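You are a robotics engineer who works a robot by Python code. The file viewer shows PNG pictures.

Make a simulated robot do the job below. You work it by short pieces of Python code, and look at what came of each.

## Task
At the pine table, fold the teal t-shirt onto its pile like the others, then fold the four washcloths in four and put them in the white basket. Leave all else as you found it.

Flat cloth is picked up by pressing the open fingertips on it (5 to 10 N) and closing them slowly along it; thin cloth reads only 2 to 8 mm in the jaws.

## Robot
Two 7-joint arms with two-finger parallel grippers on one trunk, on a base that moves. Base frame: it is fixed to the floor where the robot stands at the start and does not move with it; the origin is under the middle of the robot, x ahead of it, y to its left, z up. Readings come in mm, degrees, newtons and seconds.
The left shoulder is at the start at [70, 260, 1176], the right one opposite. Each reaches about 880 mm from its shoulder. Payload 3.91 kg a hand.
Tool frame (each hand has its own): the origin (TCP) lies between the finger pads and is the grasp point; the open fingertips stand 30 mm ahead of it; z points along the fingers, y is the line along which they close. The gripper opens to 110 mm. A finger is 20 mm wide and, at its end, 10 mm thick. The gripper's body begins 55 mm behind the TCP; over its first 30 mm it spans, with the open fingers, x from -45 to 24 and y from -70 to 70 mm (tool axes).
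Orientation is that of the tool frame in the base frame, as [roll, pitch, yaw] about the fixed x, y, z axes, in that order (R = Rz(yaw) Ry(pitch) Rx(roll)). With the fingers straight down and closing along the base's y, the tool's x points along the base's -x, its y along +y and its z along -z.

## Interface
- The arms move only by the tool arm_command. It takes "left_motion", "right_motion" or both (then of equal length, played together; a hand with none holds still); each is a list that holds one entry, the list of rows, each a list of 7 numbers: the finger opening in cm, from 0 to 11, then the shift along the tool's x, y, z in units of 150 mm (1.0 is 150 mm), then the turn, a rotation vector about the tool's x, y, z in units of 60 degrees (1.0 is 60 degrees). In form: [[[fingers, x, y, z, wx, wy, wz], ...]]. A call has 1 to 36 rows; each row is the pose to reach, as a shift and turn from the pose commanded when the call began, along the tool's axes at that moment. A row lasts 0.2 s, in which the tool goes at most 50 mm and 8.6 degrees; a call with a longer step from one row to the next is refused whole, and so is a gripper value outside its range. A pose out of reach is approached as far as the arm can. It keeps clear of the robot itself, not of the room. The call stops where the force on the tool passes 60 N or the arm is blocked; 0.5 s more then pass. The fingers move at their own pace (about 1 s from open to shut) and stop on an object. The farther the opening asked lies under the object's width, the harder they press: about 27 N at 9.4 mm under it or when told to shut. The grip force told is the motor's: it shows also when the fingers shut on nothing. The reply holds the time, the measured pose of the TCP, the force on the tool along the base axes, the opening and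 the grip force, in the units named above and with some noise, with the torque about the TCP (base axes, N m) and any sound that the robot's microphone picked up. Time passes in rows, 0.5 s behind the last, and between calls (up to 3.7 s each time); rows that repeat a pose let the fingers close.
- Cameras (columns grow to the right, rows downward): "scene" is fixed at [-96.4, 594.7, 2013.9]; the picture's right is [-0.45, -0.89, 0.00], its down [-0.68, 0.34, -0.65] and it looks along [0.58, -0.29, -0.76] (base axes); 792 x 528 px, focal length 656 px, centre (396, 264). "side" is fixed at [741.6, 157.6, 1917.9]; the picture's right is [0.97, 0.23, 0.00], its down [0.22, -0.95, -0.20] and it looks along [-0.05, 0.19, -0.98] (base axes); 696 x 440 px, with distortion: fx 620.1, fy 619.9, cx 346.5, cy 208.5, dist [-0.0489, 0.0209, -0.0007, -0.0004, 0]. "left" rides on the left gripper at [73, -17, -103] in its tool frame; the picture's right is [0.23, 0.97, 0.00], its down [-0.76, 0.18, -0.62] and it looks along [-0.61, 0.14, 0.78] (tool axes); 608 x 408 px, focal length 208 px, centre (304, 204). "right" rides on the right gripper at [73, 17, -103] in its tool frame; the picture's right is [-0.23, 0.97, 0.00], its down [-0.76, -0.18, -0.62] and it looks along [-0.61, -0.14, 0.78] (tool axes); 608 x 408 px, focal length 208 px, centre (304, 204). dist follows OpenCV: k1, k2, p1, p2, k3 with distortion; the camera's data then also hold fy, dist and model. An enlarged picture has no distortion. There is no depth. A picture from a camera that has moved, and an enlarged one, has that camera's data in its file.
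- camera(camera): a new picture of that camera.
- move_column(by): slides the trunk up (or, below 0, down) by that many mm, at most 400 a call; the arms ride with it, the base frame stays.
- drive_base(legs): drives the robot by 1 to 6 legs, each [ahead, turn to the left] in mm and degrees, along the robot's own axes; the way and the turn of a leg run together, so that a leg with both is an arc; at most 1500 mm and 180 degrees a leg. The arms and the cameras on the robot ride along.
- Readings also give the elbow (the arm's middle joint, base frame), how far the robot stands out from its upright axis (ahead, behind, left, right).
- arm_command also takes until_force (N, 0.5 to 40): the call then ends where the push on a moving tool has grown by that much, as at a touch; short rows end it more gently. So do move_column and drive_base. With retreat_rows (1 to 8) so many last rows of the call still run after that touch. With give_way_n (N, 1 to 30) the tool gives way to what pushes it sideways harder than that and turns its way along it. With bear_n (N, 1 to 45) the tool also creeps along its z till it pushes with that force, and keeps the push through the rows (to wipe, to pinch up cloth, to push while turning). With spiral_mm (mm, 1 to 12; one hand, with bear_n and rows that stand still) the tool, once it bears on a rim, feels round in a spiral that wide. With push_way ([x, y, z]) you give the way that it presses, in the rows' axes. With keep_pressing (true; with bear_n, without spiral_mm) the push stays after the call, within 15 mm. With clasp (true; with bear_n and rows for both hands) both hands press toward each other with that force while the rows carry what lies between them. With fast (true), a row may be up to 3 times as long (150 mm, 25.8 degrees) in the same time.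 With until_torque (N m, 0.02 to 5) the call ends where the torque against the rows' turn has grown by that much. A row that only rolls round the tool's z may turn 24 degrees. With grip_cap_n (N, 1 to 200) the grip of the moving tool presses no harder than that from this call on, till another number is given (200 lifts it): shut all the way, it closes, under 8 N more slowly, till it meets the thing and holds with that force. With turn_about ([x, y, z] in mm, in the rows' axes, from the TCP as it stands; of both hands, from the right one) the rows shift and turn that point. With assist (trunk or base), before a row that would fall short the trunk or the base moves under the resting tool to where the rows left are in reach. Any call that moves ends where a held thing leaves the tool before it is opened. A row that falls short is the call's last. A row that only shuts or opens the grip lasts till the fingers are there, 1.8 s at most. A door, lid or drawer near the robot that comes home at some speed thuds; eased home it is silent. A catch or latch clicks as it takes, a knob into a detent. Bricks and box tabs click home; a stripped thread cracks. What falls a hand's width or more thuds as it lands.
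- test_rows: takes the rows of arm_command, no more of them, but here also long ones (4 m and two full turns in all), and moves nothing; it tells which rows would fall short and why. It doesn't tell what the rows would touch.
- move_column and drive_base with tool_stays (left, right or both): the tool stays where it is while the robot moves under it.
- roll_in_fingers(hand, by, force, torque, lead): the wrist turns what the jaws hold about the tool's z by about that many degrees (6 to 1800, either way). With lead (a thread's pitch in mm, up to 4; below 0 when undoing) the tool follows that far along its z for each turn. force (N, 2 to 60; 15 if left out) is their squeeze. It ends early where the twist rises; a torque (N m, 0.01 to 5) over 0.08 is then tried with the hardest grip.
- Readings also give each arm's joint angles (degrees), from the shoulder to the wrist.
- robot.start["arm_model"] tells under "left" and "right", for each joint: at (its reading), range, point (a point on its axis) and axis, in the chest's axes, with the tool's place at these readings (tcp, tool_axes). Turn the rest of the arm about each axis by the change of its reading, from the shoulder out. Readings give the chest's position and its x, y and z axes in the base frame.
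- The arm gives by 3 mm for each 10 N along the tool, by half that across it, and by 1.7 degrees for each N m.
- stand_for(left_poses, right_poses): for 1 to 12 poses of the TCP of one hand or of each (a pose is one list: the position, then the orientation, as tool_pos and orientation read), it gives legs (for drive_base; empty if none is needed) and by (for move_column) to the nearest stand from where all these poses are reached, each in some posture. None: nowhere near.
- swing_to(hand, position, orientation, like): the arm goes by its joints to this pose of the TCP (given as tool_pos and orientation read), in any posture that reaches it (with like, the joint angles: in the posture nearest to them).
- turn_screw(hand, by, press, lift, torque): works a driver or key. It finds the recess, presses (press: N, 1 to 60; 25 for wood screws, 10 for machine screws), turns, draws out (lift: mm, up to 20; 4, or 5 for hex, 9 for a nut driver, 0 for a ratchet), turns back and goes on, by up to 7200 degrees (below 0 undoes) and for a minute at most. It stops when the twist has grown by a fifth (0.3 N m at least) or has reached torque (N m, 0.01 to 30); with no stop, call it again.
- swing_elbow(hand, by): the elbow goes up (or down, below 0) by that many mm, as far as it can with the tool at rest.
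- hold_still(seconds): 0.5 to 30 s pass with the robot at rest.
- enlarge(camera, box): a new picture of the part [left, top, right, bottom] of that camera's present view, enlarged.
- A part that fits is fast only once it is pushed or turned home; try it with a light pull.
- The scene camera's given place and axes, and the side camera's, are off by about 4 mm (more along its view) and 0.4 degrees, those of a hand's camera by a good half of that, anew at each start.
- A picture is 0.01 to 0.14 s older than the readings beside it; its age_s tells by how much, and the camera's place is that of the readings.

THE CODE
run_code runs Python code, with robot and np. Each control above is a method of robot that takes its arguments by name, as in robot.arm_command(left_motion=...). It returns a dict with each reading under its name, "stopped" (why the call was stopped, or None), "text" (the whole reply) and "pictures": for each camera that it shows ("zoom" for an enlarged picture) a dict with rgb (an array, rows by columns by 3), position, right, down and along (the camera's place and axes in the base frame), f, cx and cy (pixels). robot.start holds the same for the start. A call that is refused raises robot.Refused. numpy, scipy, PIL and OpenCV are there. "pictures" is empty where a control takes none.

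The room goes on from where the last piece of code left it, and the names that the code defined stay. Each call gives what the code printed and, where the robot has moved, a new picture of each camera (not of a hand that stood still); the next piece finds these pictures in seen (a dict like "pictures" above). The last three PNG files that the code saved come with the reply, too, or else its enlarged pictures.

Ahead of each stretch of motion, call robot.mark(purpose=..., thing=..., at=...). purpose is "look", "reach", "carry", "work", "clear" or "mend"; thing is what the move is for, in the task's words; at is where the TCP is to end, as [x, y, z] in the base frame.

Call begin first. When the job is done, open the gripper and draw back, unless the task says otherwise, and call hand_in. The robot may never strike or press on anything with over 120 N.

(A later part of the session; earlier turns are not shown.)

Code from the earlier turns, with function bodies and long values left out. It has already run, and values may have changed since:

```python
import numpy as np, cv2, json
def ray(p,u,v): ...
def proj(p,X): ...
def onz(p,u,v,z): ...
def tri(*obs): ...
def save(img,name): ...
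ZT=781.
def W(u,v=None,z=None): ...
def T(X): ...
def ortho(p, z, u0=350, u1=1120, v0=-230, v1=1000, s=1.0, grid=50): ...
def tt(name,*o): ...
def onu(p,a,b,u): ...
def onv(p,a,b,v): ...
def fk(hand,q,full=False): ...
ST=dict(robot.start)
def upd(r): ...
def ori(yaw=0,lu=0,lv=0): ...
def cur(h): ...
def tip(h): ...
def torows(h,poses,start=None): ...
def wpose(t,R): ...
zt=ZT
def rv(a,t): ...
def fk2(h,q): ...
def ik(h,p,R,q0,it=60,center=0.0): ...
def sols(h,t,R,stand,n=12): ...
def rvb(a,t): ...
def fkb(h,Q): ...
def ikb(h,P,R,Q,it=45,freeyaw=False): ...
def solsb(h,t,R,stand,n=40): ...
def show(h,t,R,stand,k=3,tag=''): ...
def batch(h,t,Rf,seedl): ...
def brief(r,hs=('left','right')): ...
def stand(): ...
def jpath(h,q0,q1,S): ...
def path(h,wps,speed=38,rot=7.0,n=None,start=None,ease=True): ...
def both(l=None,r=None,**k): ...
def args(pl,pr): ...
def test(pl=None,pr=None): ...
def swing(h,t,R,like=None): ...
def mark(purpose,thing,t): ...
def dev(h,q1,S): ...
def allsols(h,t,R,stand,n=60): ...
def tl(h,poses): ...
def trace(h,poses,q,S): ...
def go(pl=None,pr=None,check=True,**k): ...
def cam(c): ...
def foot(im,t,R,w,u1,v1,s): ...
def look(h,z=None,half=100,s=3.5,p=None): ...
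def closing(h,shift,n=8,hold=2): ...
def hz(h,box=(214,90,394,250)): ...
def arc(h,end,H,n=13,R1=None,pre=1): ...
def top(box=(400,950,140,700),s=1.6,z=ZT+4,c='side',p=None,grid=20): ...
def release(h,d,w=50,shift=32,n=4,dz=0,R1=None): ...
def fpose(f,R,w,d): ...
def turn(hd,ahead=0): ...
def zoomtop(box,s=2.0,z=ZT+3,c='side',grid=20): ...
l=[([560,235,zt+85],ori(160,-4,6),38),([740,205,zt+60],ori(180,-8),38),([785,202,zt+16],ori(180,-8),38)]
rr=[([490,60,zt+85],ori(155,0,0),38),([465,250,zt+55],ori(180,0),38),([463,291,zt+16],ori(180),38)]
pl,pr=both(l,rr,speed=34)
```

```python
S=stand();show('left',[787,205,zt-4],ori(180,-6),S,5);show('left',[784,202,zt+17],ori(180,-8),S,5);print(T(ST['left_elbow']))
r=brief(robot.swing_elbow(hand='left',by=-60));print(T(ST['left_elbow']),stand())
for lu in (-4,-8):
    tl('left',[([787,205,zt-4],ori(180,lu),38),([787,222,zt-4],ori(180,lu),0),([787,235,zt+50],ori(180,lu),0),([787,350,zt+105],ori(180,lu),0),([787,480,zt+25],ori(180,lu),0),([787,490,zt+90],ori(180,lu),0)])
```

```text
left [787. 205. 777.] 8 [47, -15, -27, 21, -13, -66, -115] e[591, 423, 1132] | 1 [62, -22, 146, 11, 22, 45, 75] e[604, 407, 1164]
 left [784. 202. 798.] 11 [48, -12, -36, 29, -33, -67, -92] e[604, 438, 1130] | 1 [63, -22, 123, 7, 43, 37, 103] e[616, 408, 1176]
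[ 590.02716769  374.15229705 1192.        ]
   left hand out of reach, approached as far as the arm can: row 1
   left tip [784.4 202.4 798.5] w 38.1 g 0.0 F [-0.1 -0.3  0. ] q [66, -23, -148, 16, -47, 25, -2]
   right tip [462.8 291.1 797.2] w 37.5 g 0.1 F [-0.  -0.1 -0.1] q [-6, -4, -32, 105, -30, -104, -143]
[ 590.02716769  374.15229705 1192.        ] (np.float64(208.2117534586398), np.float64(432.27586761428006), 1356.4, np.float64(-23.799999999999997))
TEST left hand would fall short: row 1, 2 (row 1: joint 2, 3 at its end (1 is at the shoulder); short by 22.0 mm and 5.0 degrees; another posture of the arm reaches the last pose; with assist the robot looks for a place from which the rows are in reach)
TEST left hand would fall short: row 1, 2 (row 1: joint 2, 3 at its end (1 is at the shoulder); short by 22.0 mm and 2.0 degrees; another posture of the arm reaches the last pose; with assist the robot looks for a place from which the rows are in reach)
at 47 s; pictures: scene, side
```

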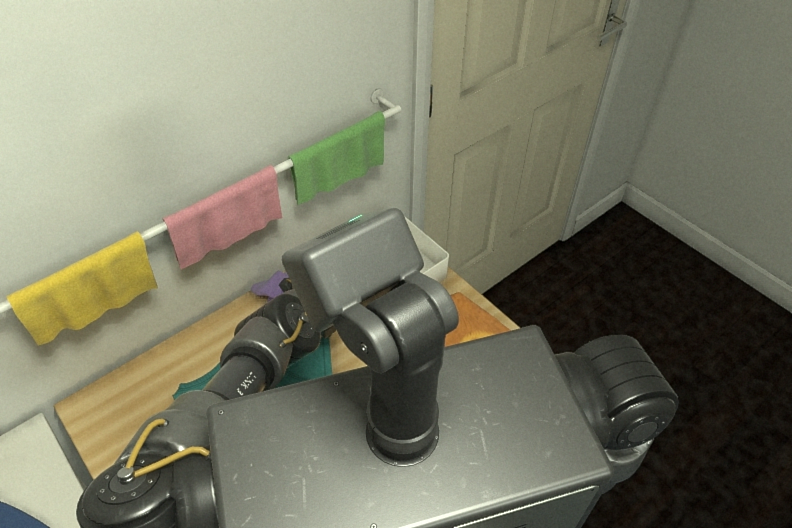

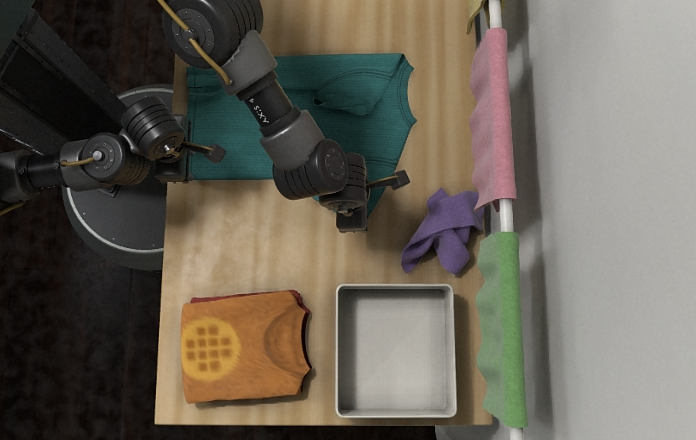

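```python
for hd,dz in ((-28,0),(-31,0),(-28,-20),(-24,-25)):
    S=(208.2,432.3,1356.4+dz,hd);print(S)
    trace('left',[([787,205,zt-4],ori(180,-6),38)],ST['left_joint angles'],S)
    trace('right',[([463,345,zt+35],ori(180),0),([463,395,zt+15],ori(180),0),([463,395,zt+60],ori(180),0)],ST['right_joint angles'],S)
```

```text
(208.2, 432.3, 1356.4, -28)
    [787. 205. 777.] err [0.6] m [1.] [64, -18, -146, 16, -46, 26, -2] [ 603.  368. 1180.]
    [463. 345. 816.] err [0.] m [8.] [-2, -7, -47, 102, -22, -107, -140] [186. 225. 983.]
    [463. 395. 796.] err [0.] m [13.] [1, -8, -57, 94, -18, -102, -134] [206. 228. 986.]
    [463. 395. 841.] err [0.] m [5.] [1, -9, -58, 101, -11, -110, -139] [209. 234. 987.]
(208.2, 432.3, 1356.4, -31)
    [787. 205. 777.] err [0.] m [13.] [66, -10, -124, 25, -54, 9, -13] [ 640.  374. 1191.]
    [463. 345. 816.] err [0.] m [9.] [-1, -8, -48, 100, -23, -106, -140] [183. 231. 984.]
    [463. 395. 796.] err [0.] m [14.] [2, -9, -58, 92, -19, -101, -134] [202. 234. 988.]
    [463. 395. 841.] err [0.] m [6.] [2, -10, -59, 99, -12, -109, -140] [204. 240. 989.]
(208.2, 432.3, 1336.4, -28)
    [787. 205. 777.] err [0.] m [9.] [68, -14, -131, 23, -53, 15, -10] [ 628.  374. 1183.]
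    [463. 345. 816.] err [0.] m [5.] [-2, -7, -47, 105, -19, -110, -142] [187. 229. 963.]
    [463. 395. 796.] err [0.] m [10.] [1, -8, -57, 97, -14, -105, -137] [206. 231. 966.]
    [463. 395. 841.] err [0.] m [2.] [2, -9, -60, 104, -7, -113, -141] [215. 233. 968.]
(208.2, 432.3, 1331.4, -24)
    [787. 205. 777.] err [4.4] m [1.] [66, -22, -146, 14, -49, 28, -5] [ 591.  374. 1167.]
    [463. 345. 816.] err [0.] m [4.] [-3, -6, -46, 108, -18, -111, -142] [192. 221. 957.]
    [463. 395. 796.] err [0.] m [8.] [0, -7, -56, 100, -13, -107, -136] [212. 223. 959.]
    [463. 395. 841.] err [1.9] m [1.] [3, -6, -61, 107, 0, -114, -142] [229. 214. 960.]
at 47 s; pictures: none, as the robot has not moved
```

```python
r=brief(robot.drive_base(legs=[[0,-7]],tool_stays='both'));print(stand())
for lu in (-4,-6):
    tl('left',[([787,205,zt-4],ori(180,lu),38),([787,222,zt-4],ori(180,lu),0),([787,235,zt+50],ori(180,lu),0),([787,350,zt+105],ori(180,lu),0),([787,480,zt+25],ori(180,lu),0),([787,490,zt+90],ori(180,lu),0)])
tl('right',[([463,290,zt-4],ori(180),38),([463,308,zt-4],ori(180),0),([463,345,zt+35],ori(180),0),([463,385,zt+15],ori(180),0),([463,400,zt+15],ori(180),0),([463,395,zt+70],ori(180),0)])
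save(np.hstack([look('left',ZT+1),look('right',ZT+1)]),'a.png')
```

```text
cut short: leg 1
   left tip [784.3 202.6 798.7] w 38.1 g 0.0 F [-0.1 -0.4  0.1] q [66, -23, -148, 16, -47, 25, -2]
   right tip [462.8 291.2 797.1] w 37.5 g 0.1 F [ 0.1 -0.   0.1] q [-6, -4, -32, 105, -30, -104, -143]
(np.float64(208.2117534586398), np.float64(432.27586761428006), 1356.4, np.float64(-23.799999999999997))
TEST left hand would fall short: row 1, 2 (row 1: joint 2, 3 at its end (1 is at the shoulder); short by 22.0 mm and 5.0 degrees; another posture of the arm reaches the last pose; with assist the robot looks for a place from which the rows are in reach)
TEST left hand would fall short: row 1, 2 (row 1: joint 2, 3 at its end (1 is at the shoulder); short by 22.0 mm and 3.0 degrees; another posture of the arm reaches the last pose; with assist the robot looks for a place from which the rows are in reach)
TEST every row is in reach
at 48 s; pictures: scene, side, a.png
```

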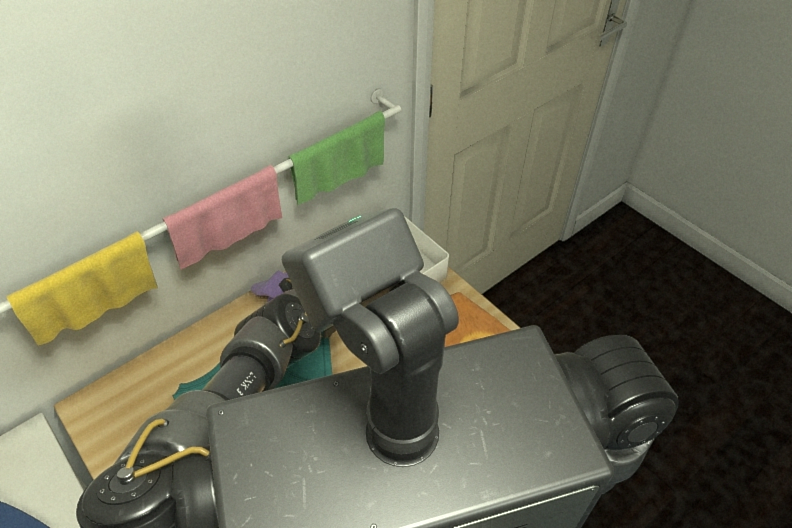

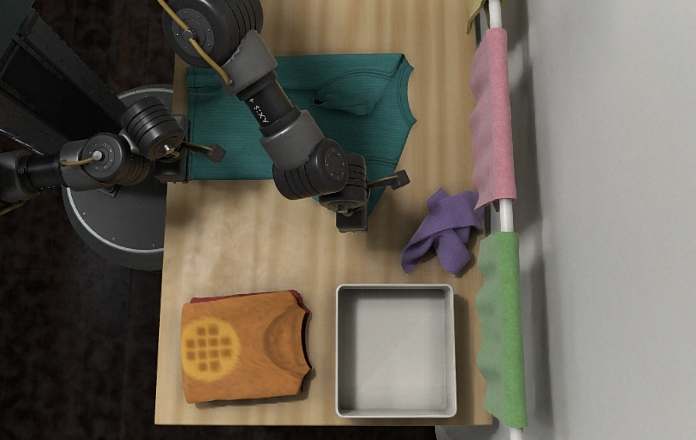

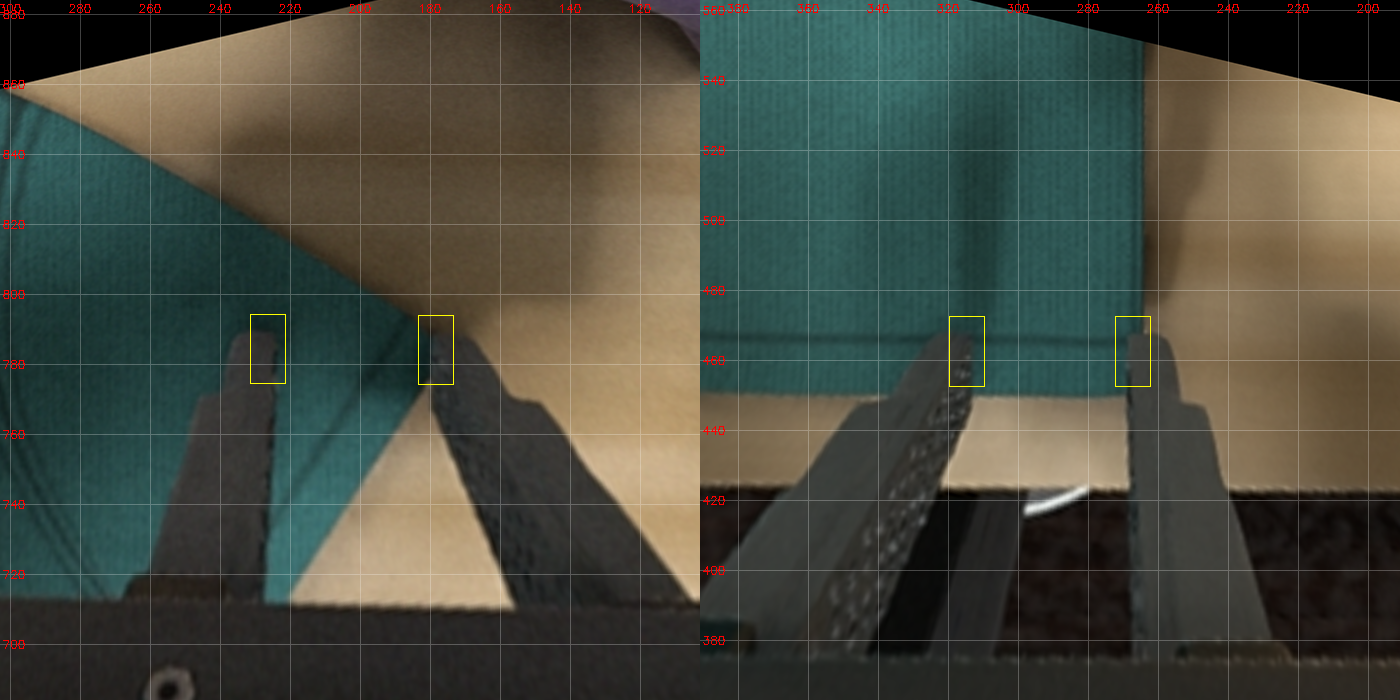

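```python
r=brief(robot.drive_base(legs=[[0,-6.5]]));print(stand())
for lu in (-4,-6):
    tl('left',[([787,205,zt+15],ori(180,lu),38),([787,205,zt-4],ori(180,lu),38),([787,222,zt-4],ori(180,lu),0),([787,235,zt+50],ori(180,lu),0),([787,350,zt+105],ori(180,lu),0),([787,480,zt+25],ori(180,lu),0),([787,490,zt+90],ori(180,lu),0)])
tl('right',[([463,290,zt-4],ori(180),38),([463,308,zt-4],ori(180),0),([463,345,zt+35],ori(180),0),([463,385,zt+15],ori(180),0),([463,400,zt+15],ori(180),0),([463,395,zt+70],ori(180),0)])
```

```text
left tip [753.2 137.4 798.7] w 38.1 g 0.2 F [-0.3 -0.2  0.1] q [66, -23, -148, 16, -47, 26, -2]
   right tip [444.2 262.3 796.8] w 37.5 g 0.1 F [ 0.6 -0.1  0. ] q [-6, -4, -32, 105, -30, -104, -143]
(np.float64(206.22370793915326), np.float64(433.8720114086951), 1357.1, np.float64(-30.3))
TEST every row is in reach
TEST every row is in reach
TEST right hand would fall short: row 5 (row 5: the arm would meet the robot's body; short by 7.0 mm and 0.0 degrees; the last pose is in reach with the trunk moved by -450.0 mm; with assist the robot looks for a place from which the rows are in reach)
at 49 s; pictures: scene, right, left, side
```

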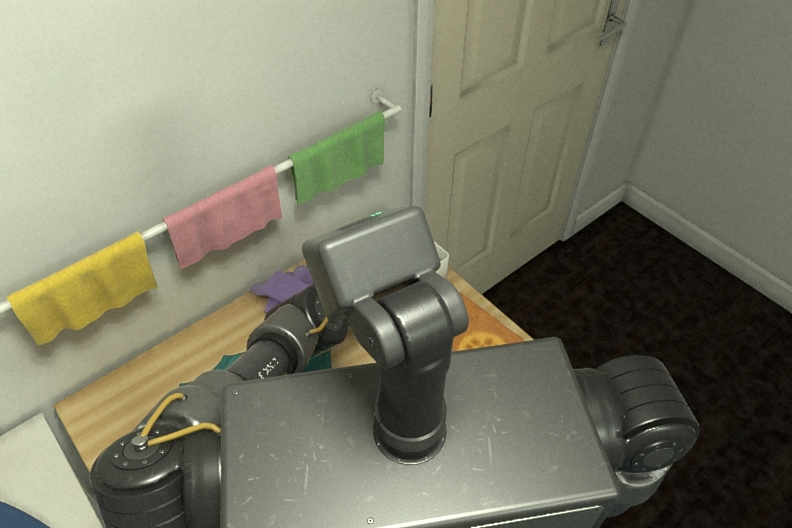

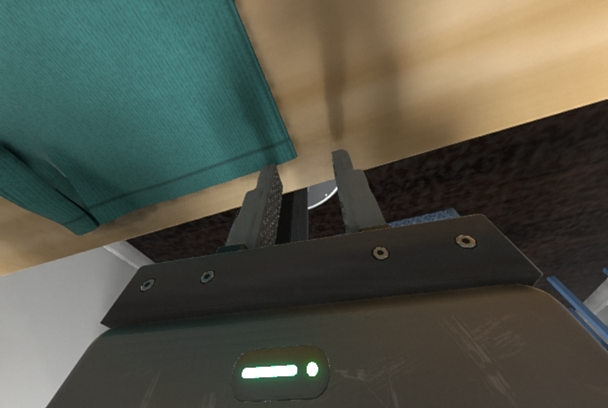

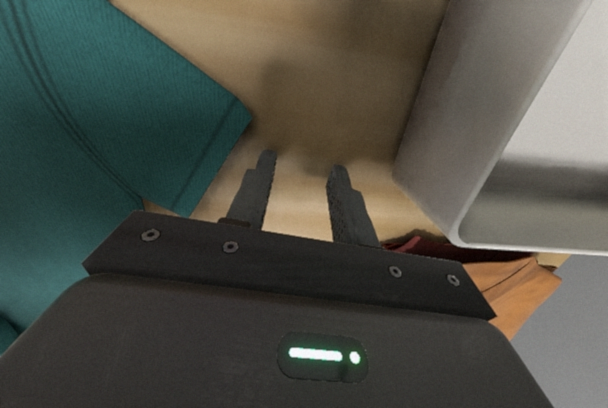

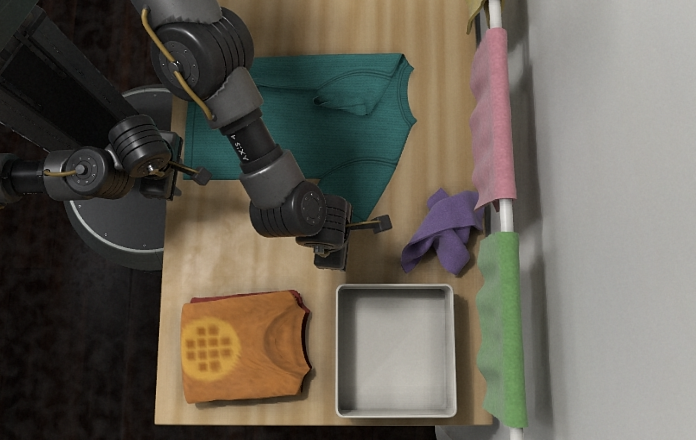

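```python
mark('reach','teal t-shirt',[463,291,zt])
RL=ori(180,-4);RR=ori(180)
pl,pr=both([([786,204,zt+12],RL,38)],[([463,291,zt+12],RR,38)],speed=30);go(pl,pr)
def pinch_rows(h,t,R,w,shift,press=5,n=7,hold=3,lag=1):
    "settle on the cloth, then close while the hand drifts by shift"
    t=np.array(t,float);sh=np.array(shift,float);out=[(t,R,w)]*press
    for i in range(n+hold):
        out.append((t+sh*min(1,(i+1)/n),R,w*float(np.clip(1-(i+1-lag)/n,0,1))))
    return out
mark('work','teal t-shirt',[463,308,zt])
r=go(pinch_rows('left',[786,204,zt+5],RL,38,[0,17,0],hold=4),pinch_rows('right',[463,291,zt+5],RR,38,[0,17,0],hold=4),bear_n=7)
save(np.hstack([hz('left'),hz('right')]),'a.png')
```

```text
left joints allow a turn about the tool's z of: [180.0, -200.0] / right joints allow a turn about the tool's z of: [130.0, -30.0]
   left tip [786.5 204.6 793.8] w 38.1 g 0.0 F [-0.1 -0.4 -0.1] q [69, -9, -126, 29, -54, 11, -10]
   right tip [463.7 292.1 792.8] w 37.5 g 0.0 F [-0.1 -0.3  0.1] q [-3, -6, -37, 100, -31, -103, -143]
   left joints allow a turn about the tool's z of: [180.0, -330.0] / right joints allow a turn about the tool's z of: [360.0, -40.0]
   left tip [785.7 219.2 782.9] w 3.3 g 25.9 F [ 0.6 -1.6  6.3] q [68, -6, -122, 31, -54, 8, -12]
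   right tip [462.7 307.6 782.5] w 4.2 g 25.2 F [-0.1 -1.2  6.5] q [-2, -5, -40, 98, -31, -100, -139]
at 54 s; pictures: scene, right, left, side, a.png
```

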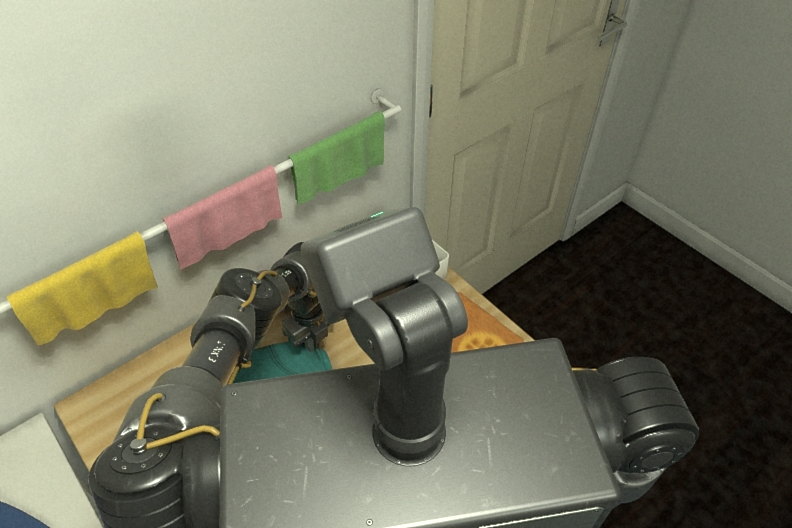

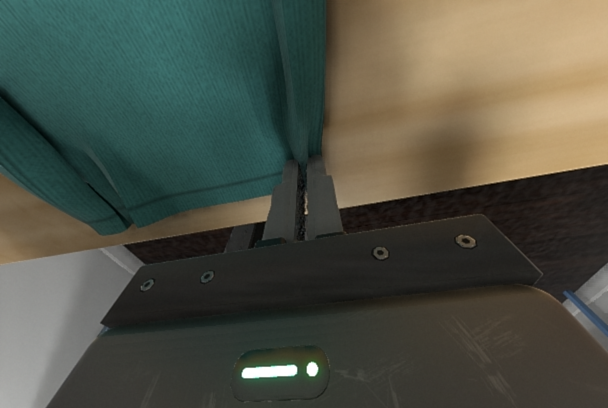

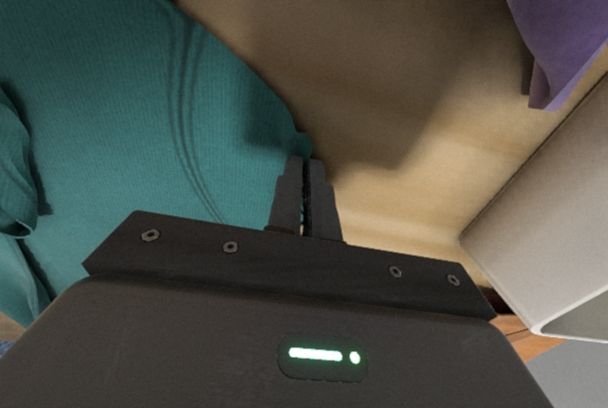

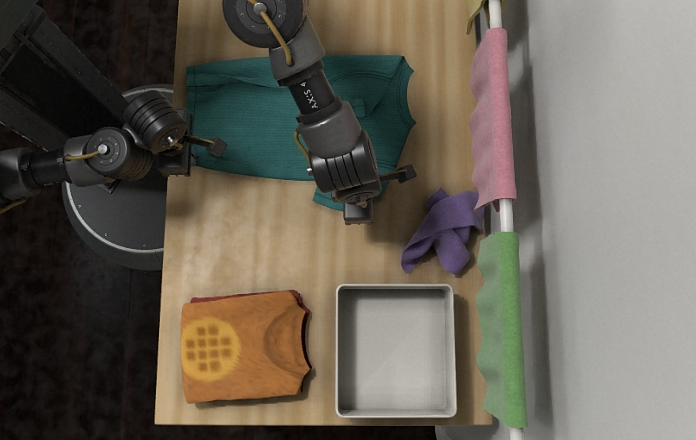

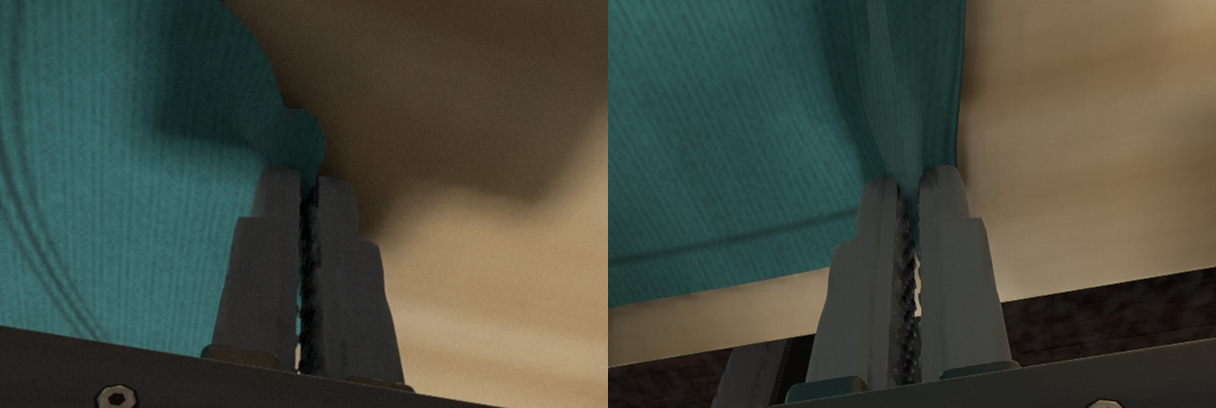

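```python
mark('work','teal t-shirt',[463,379,zt+16])
r=go(arc('left',[786,467,zt+24],92,n=14,pre=0),arc('right',[463,379,zt+16],30,n=14,pre=0))
save(top(),'a.png')
```

```text
left joints allow a turn about the tool's z of: [170.0, -200.0] / right joints allow a turn about the tool's z of: [130.0, 0.0]
   left tip [787.  468.6 803.9] w 3.3 g 25.9 F [-0.4 -0.4  0.1] q [72, 37, -118, 89, -51, -17, -9]
   right tip [463.4 379.  794. ] w 4.2 g 25.4 F [0.3 0.  0.6] q [1, -7, -56, 94, -18, -101, -137]
at 58 s; pictures: scene, right, left, side, a.png
```

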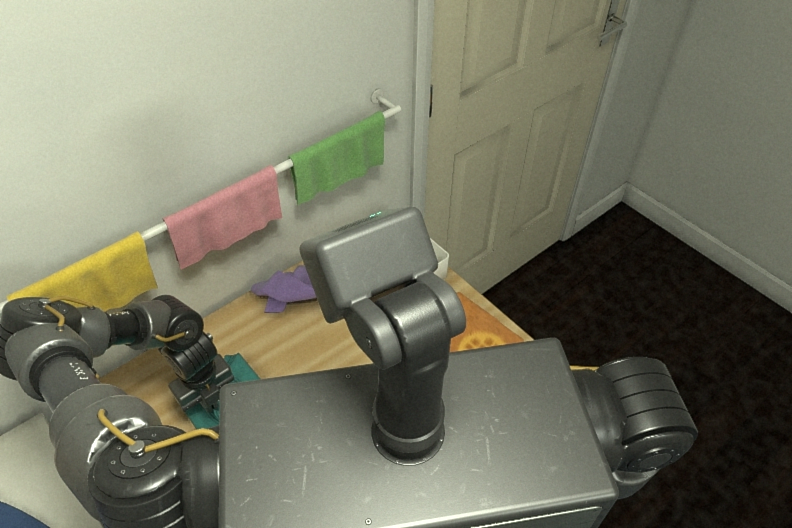

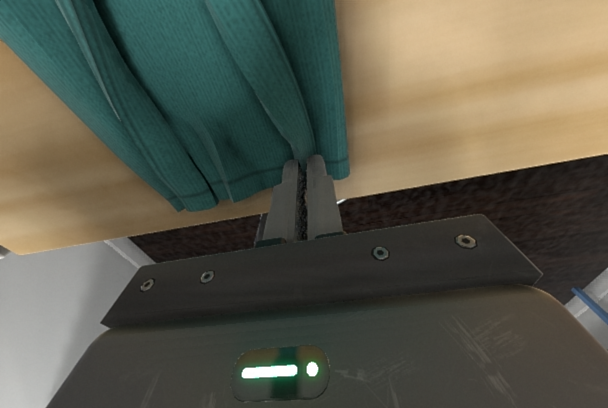

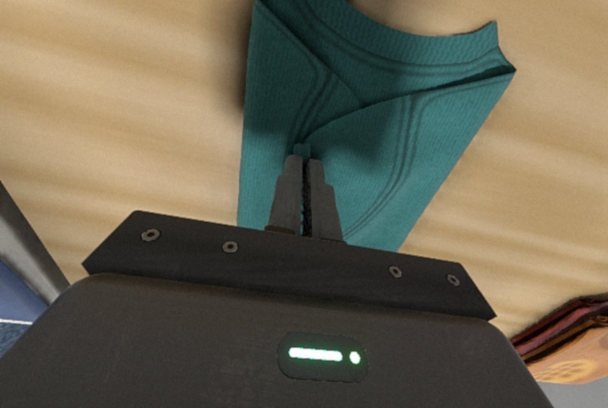

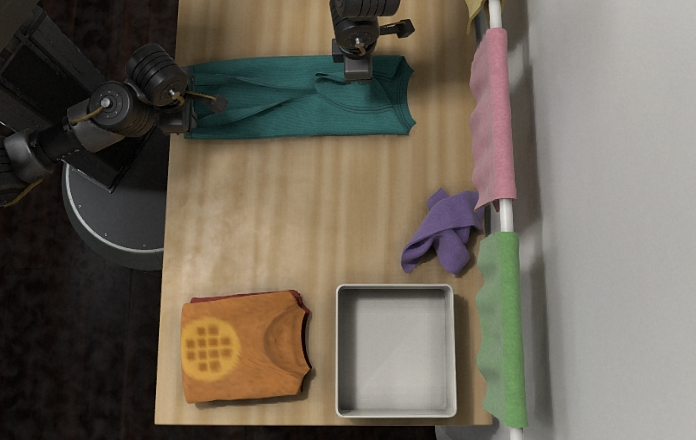

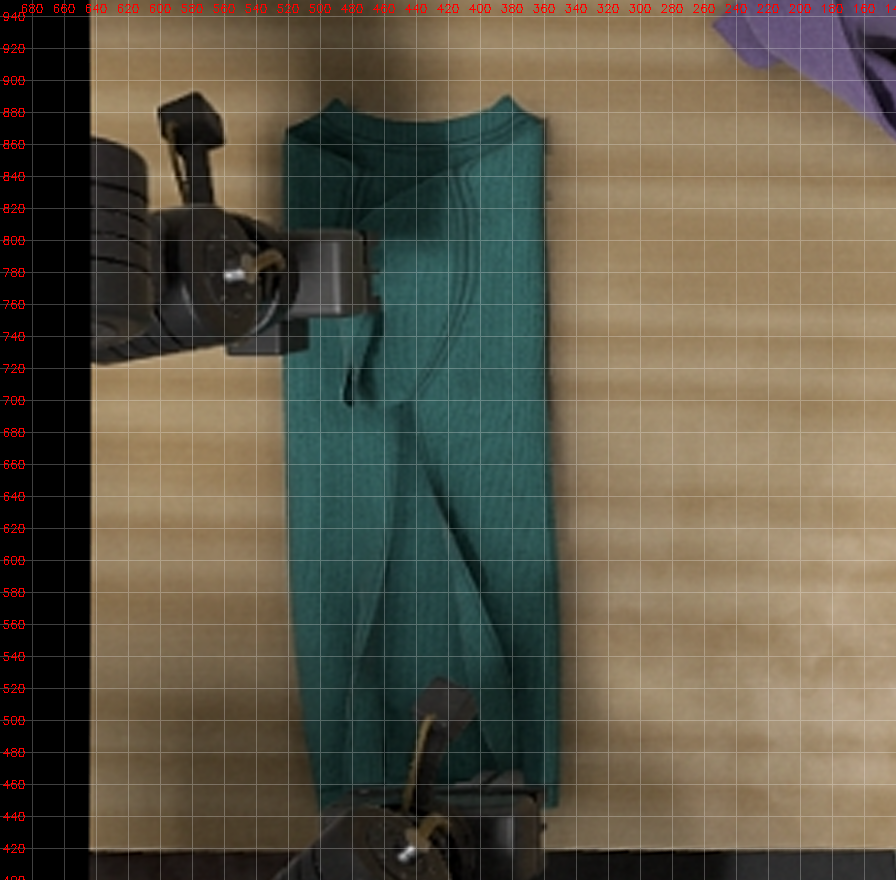

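```python
RL=cur('left')[1];RR=cur('right')[1]
pl=[([787,458,zt+38],RL,0),([787,445,zt+42],RL,0),([787,443,zt+32],RL,0),([787,447,zt+25],RL,0)]
pr=[([463,378,zt+14],RR,0)]*4
mark('work','teal t-shirt',[787,447,zt+25]);go(pl,pr)
save(top((600,920,320,560),s=2.5),'a.png')
```

```text
left joints allow a turn about the tool's z of: [170.0, -200.0] / right joints allow a turn about the tool's z of: [130.0, 0.0]
   left tip [786.6 446.8 806.5] w 3.3 g 25.8 F [-0.7 -0.3  0. ] q [73, 35, -116, 87, -52, -16, -8]
   right tip [462.8 378.2 795.3] w 4.2 g 25.4 F [ 0.1 -0.2  0.5] q [1, -7, -56, 95, -18, -101, -137]
at 59 s; pictures: scene, left, side, a.png
```

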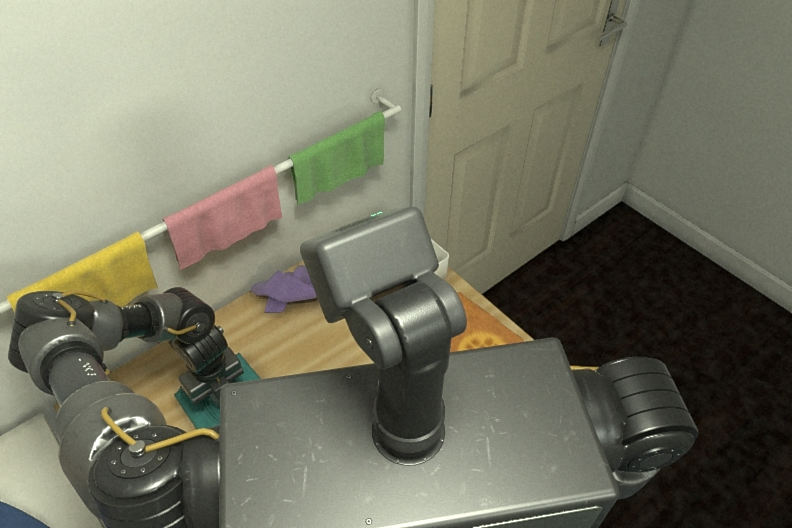

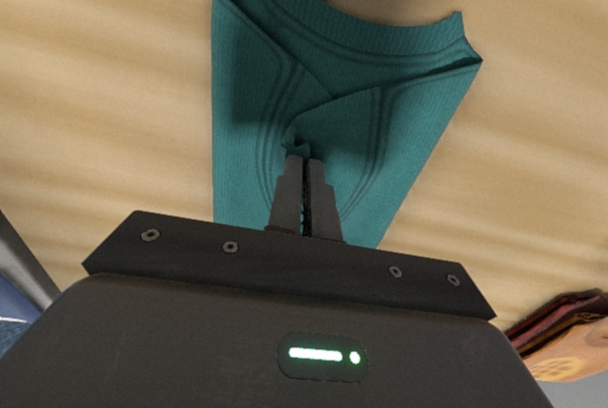

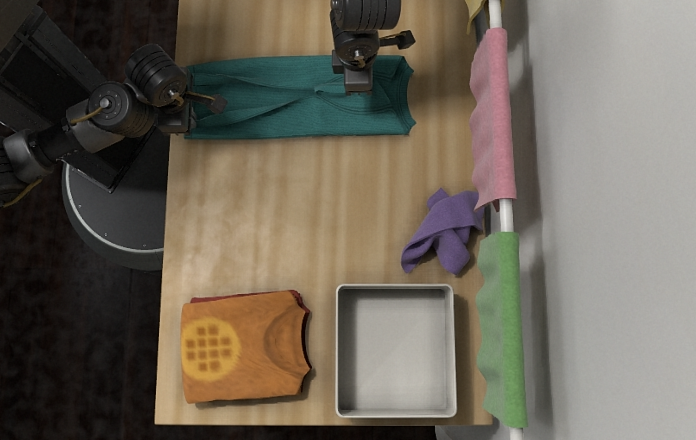

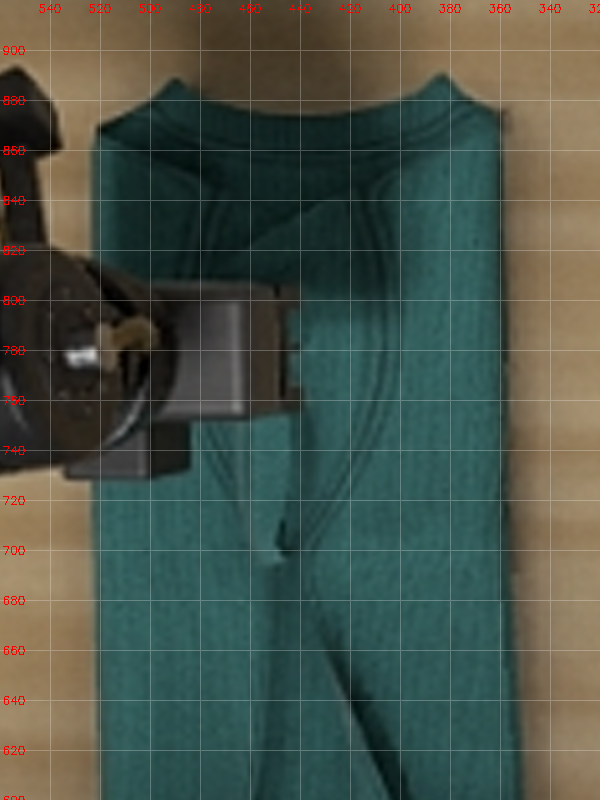

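```python
pl=[([787,456,zt+28],RL,0),([787,466,zt+28],RL,0),([787,473,zt+28],RL,16),([787,480,zt+28],RL,34),([787,486,zt+30],RL,52),([787,490,zt+42],RL,60),([780,492,zt+65],RL,60),([770,492,zt+85],RL,60)]
pr=[([463,379,zt+16],RR,0),([463,380,zt+18],RR,0),([463,383,zt+18],RR,16),([463,385,zt+18],RR,34),([463,386,zt+20],RR,52),([463,386,zt+32],RR,60),([463,380,zt+50],RR,60),([463,370,zt+62],RR,60)]
mark('clear','teal t-shirt',pl[-1][0]);go(pl,pr)
save(top((420,920,320,560),s=2),'a.png')
```

```text
left joints allow a turn about the tool's z of: [170.0, -180.0] / right joints allow a turn about the tool's z of: [110.0, -10.0]
   left tip [769.9 492.4 866.1] w 59.7 g 0.1 F [-0.2  0.  -0.5] q [79, 44, -117, 103, -58, -19, -3]
   right tip [463.  370.2 842.7] w 59.7 g 0.1 F [-0.1 -0.4  0.1] q [2, -7, -60, 103, -3, -110, -148]
at 62 s; pictures: scene, right, left, side, a.png
```

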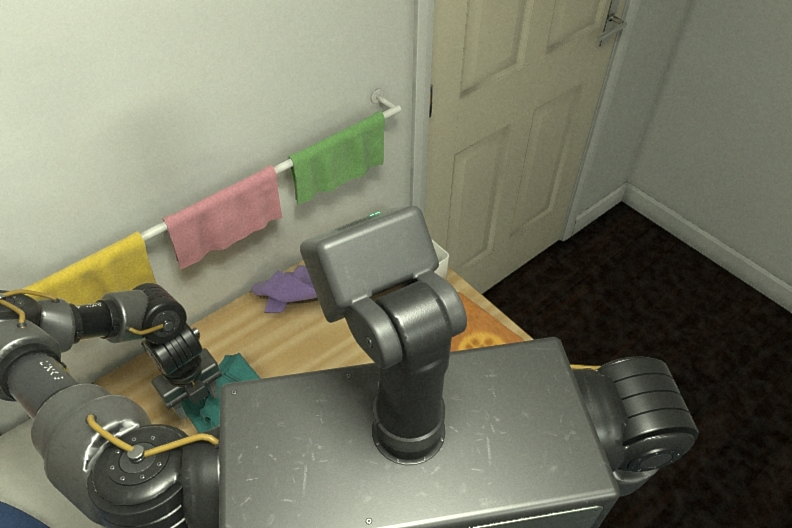

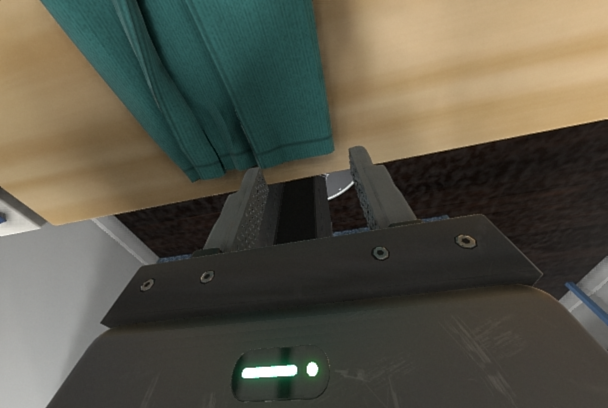

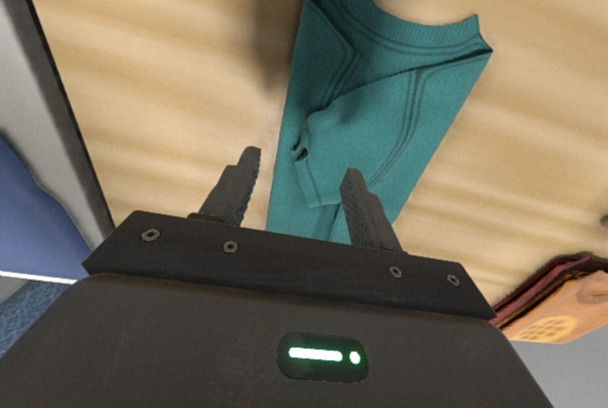

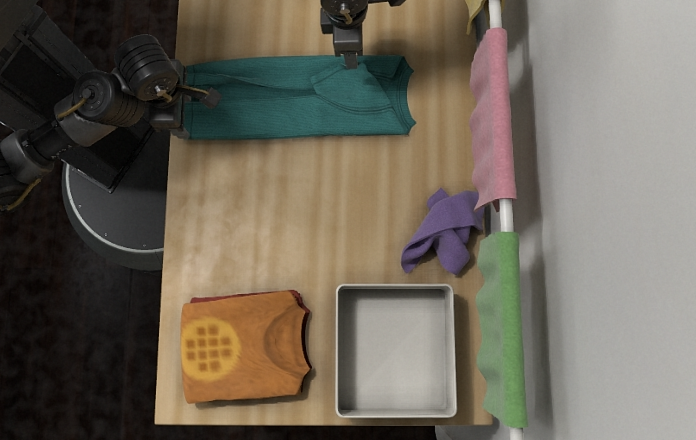

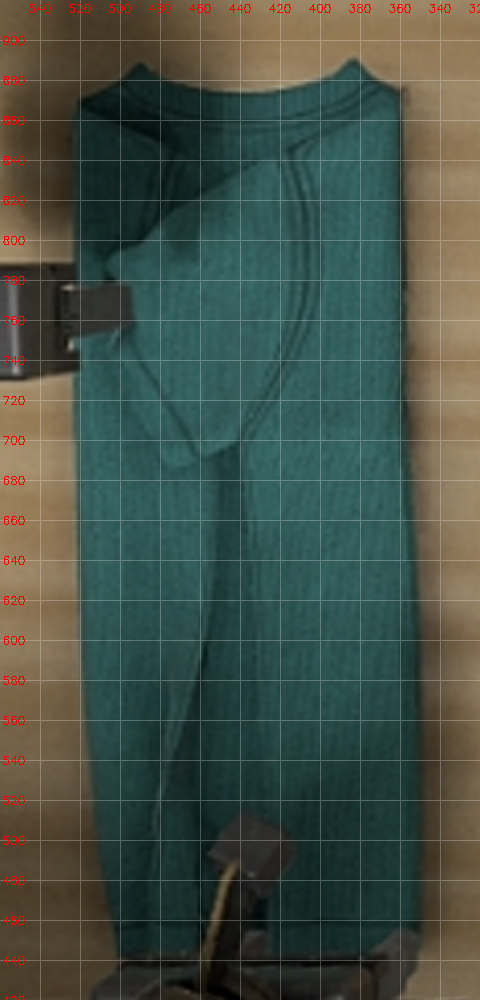

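```python
mark('reach','teal t-shirt',[476,480,zt])
turn(0)
def tb(l,r_,n=None):
    r=robot.test_rows(**args(l,r_));print('TEST',r['text'][:600])
for lean in (12,20):
    RL=ori(-90,0,lean);RR=ori(90,0,-lean)
    l=[([580,640,zt+90],ori(225,0,lean/2),40),([476,480,zt+20],RL,40),([476,480,zt-3],RL,40),([496,480,zt-3],RL,0),([520,500,zt+80],RL,0),([660,500,zt+150],RL,0),([780,500,zt+110],RL,0),([825,500,zt+25],RL,0),([845,500,zt+90],RL,0)]
    r_=[([465,420,zt+65],ori(150,0,-lean/2),40),([476,362,zt+20],RR,40),([476,362,zt-3],RR,40),([496,362,zt-3],RR,0),([520,362,zt+80],RR,0),([660,366,zt+150],RR,0),([780,368,zt+110],RR,0),([825,370,zt+25],RR,0),([845,370,zt+90],RR,0)]
    tb(l,r_)
save(zoomtop((420,920,320,560)),'a.png')
```

```text
left tip [666.5 763.5 865.3] w 59.7 g 0.1 F [0.3 0.  0.2] q [79, 44, -117, 103, -58, -19, -3]
   right tip [461.3 504.8 842.4] w 59.7 g 0.0 F [ 0.1 -0.2  0. ] q [7, -5, -68, 103, 14, -110, -156]
[ 2.085e+02  4.362e+02  1.357e+03 -5.000e-01]
TEST right hand would fall short: row 6, 7, 8, 9 (row 6: the arm would meet the robot's body; short by 91.0 mm and 0.0 degrees; another posture of the arm reaches the last pose; with assist the robot looks for a place from which the rows are in reach)
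TEST right hand would fall short: row 6, 7, 8, 9 (row 6: the arm would meet the robot's body; short by 81.0 mm and 0.0 degrees; another posture of the arm reaches the last pose; with assist the robot looks for a place from which the rows are in reach)
at 65 s; pictures: scene, right, left, side, a.png
```

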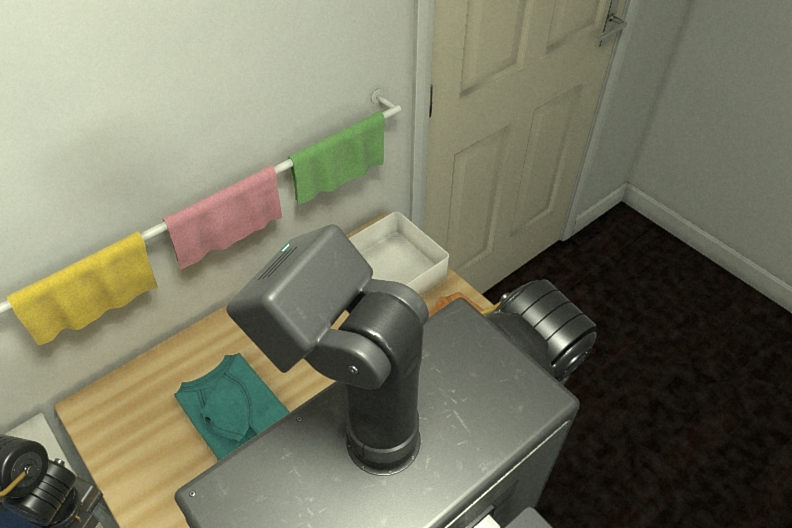

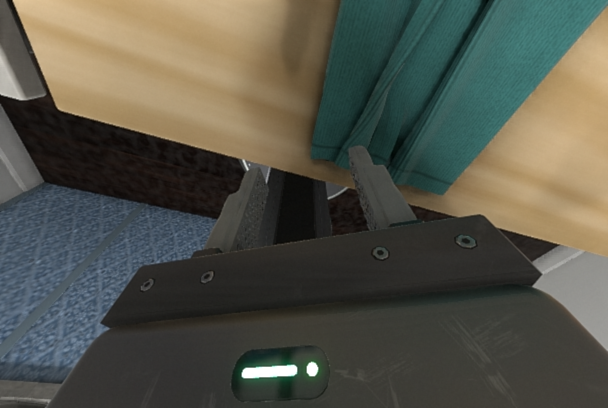

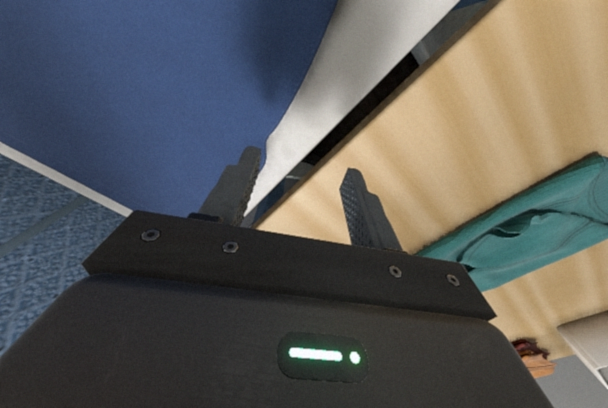

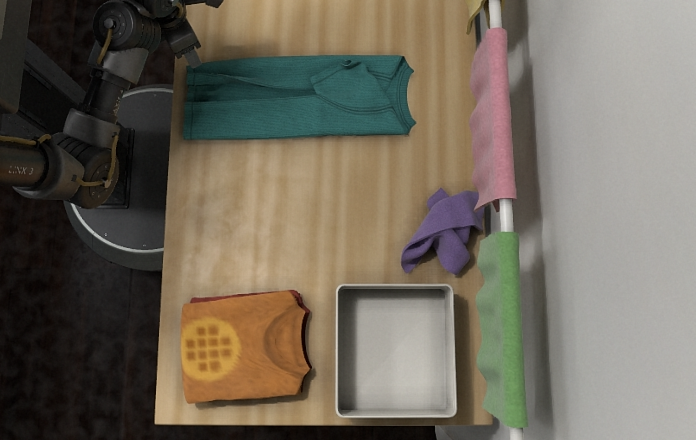

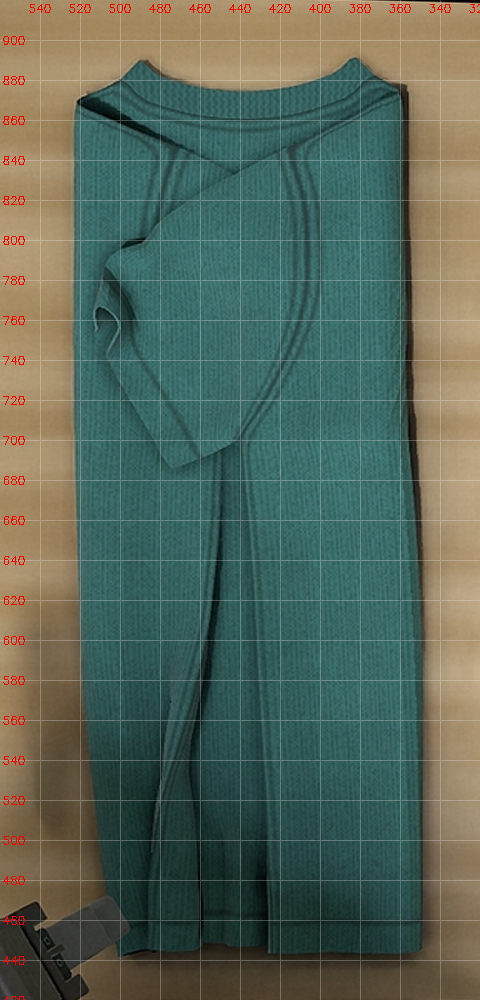

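```python
def hemplan(lean,H,lu0,lu1,lu2):
    L=[];Rr=[]
    for h,out,yw,sg,v0,v1,pre in (('left',L,270,1,480,503,([580,640,zt+90],225)),('right',Rr,90,-1,363,366,([465,420,zt+65],150))):
        out+=[(pre[0],ori(pre[1],0,sg*lean/2),40),([476,v0,zt+20],ori(yw,lu0,sg*lean),40),([476,v0,zt-3],ori(yw,lu0,sg*lean),40),([496,v0,zt-3],ori(yw,lu0,sg*lean),0)]
        for a in np.linspace(.125,1,8):
            out.append(([496+(825-496)*(1-np.cos(np.pi*a))/2,v1,zt+25*a+H*np.sin(np.pi*a)],ori(yw,np.interp(a,[0,.4,1],[lu0,lu1,lu2]),sg*lean),0))
        out.append(([845,v1,zt+90],ori(yw,lu2,sg*lean),0))
    return L,Rr
for p in [(15,120,0,0,0),(15,120,0,-15,-10),(15,90,0,-15,-10),(25,120,0,-15,-10),(25,120,0,0,0),(30,120,0,10,0)]:
    print(p);tb(*hemplan(*p))
S=stand()
trace('right',hemplan(15,120,0,0,0)[1],ST['right_joint angles'],S)
```

```text
(15, 120, 0, 0, 0)
TEST right hand would fall short: row 7, 8, 9, 10, 11, 12, 13 (row 7: the arm would meet the robot's body; short by 14.0 mm and 0.0 degrees; another posture of the arm reaches the last pose; with assist the robot looks for a place from which the rows are in reach)
(15, 120, 0, -15, -10)
TEST right hand would fall short: row 10, 11, 12, 13 (row 10: the arm would meet the robot's body; short by 29.0 mm and 1.0 degrees; another posture of the arm reaches the last pose; with assist the robot looks for a place from which the rows are in reach)
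(15, 90, 0, -15, -10)
TEST right hand would fall short: row 9, 10, 11, 12, 13 (row 9: the arm would meet the robot's body; short by 11.0 mm and 0.0 degrees; another posture of the arm reaches the last pose; with assist the robot looks for a place from which the rows are in reach)
(25, 120, 0, -15, -10)
TEST right hand would fall short: row 3, 4, 9, 10, 11, 12, 13 (row 3: the arm would meet the robot's body; short by 10.0 mm and 0.0 degrees; another posture of the arm reaches the last pose; with assist the robot looks for a place from which the rows are in reach)
(25, 120, 0, 0, 0)
TEST right hand would fall short: row 3, 4, 7, 8, 9, 10, 11, 12, 13 (row 3: the arm would meet the robot's body; short by 10.0 mm and 0.0 degrees; another posture of the arm reaches the last pose; with assist the robot looks for a place from which the rows are in reach)
(30, 120, 0, 10, 0)
TEST right hand would fall short: row 2, 3, 4, 6, 7, 8, 9, 10, 11, 12, 13 (row 2: the arm would meet the robot's body; short by 5.0 mm and 4.0 degrees; another posture of the arm reaches the last pose; with assist the robot looks for a place from which the rows are in reach)
    [465. 420. 846.] err [0.] m [8.] [2, 8, -62, 118, 30, -107, -116] [300. 151. 979.]
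    [476. 363. 801.] err [0.] m [18.] [-13, 2, -39, 115, 49, -97, -101] [215. 181. 982.]
    [476. 363. 778.] err [0.] m [20.] [-16, -3, -32, 111, 48, -93, -108] [199. 215. 987.]
    [496. 363. 778.] err [0.] m [18.] [-13, -5, -30, 109, 46, -94, -109] [215. 223. 985.]
    [509. 366. 830.] err [0.] m [11.] [-7, 3, -40, 117, 44, -104, -94] [255. 175. 978.]
    [544. 366. 872.] err [0.] m [3.] [-1, 2, -37, 119, 38, -112, -87] [297. 180. 978.]
    [598. 366. 901.] err [6.3] m [1.] [0, -15, -12, 116, 0, -114, -78] [306. 279. 993.]
    [660. 366. 914.] err [9.9] m [1.] [9, -20, -3, 106, -10, -114, -76] [ 368.  268. 1000.]
    [723. 366. 907.] err [0.] m [4.] [20, -15, -8, 92, 9, -111, -86] [ 429.  278. 1025.]
    [777. 366. 885.] err [0.] m [7.] [28, -16, -5, 76, 13, -103, -92] [ 473.  279. 1049.]
    [812. 366. 849.] err [0.] m [7.] [34, -16, 2, 60, 9, -93, -92] [ 504.  279. 1071.]
    [825. 366. 806.] err [0.] m [8.] [37, -15, 5, 46, 1, -82, -86] [ 524.  268. 1085.]
    [845. 366. 871.] err [0.] m [8.] [40, -15, 5, 52, -3, -91, -81] [ 537.  271. 1098.]
at 65 s; pictures: scene, side
```

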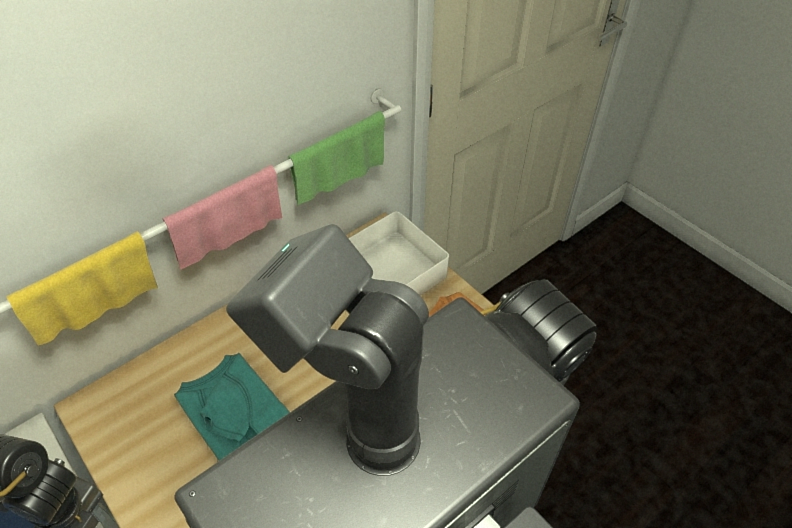

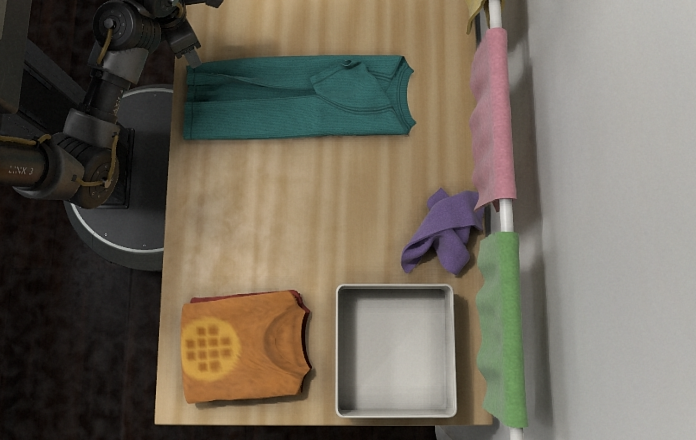

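```python
def swingopts(h,t,R,show_=3):
    S=stand();o=sorted([(np.round(dev(h,q,S)).tolist(),round(m),q.round().astype(int).tolist()) for m,q in allsols(h,t,R,S,80)])
    print(h,t);last=[]
    for x in o:
        if all(np.abs(np.array(x[2])-l).max()>25 for l in last): print('    ',x);last.append(np.array(x[2]))
    return o
swingopts('right',[480,340,zt+90],ori(90,0,-15));swingopts('right',[480,340,zt+120],ori(110,0,-15))
jpath('right',ST['right_joint angles'],[62,20,-108,122,-66,-45,85],stand())
```

```text
right [480, 340, 871.0]
     ([6.0, 0.0], 5, [-10, 8, -38, 129, 35, -110, -84])
     ([97.0, 0.0], 16, [63, 23, -109, 128, -63, -41, 94])
right [480, 340, 901.0]
     ([120.0, 0.0], 11, [70, 21, -113, 133, -63, -39, 83])
    [459. 508. 872.] [ 0.  0. -1.] elbow [334. 235. 986.]
    [501. 521. 889.] [ 0.24  0.09 -0.97] elbow [376. 215. 993.]
    [526. 534. 907.] [ 0.4   0.2  -0.89] elbow [ 416.  195. 1005.]
    [535. 542. 919.] [ 0.46  0.33 -0.82] elbow [ 455.  174. 1022.]
    [533. 538. 921.] [ 0.45  0.44 -0.78] elbow [ 491.  154. 1045.]
    [525. 517. 915.] [ 0.38  0.49 -0.79] elbow [ 524.  133. 1072.]
    [517. 478. 902.] [ 0.28  0.47 -0.84] elbow [ 552.  112. 1104.]
    [515. 420. 889.] [ 0.19  0.38 -0.91] elbow [ 576.   91. 1139.]
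    [519. 345. 884.] [ 0.11  0.21 -0.97] elbow [ 594.   71. 1177.]
at 65 s; pictures: none, as the robot has not moved
```

```python
mark('reach','teal t-shirt',[480,350,zt+80])
swing('right',[480,350,zt+80],ori(90,0,-15),[62,21,-109,126,-63,-41,92])
for p in [(15,120,0,0,0),(15,120,0,-5,-10)]:
    L,Rr=hemplan(*p);Rr[0]=([480,352,zt+60],ori(90,0,-15),40);tb(L,Rr)
```

```text
right tip [480.1 349.5 861.3] w 59.7 g 0.1 F [0.3 0.2 0.3] q [62, 22, -109, 126, -63, -42, 94]
TEST every row is in reach
TEST every row is in reach
at 70 s; pictures: scene, right, side
```

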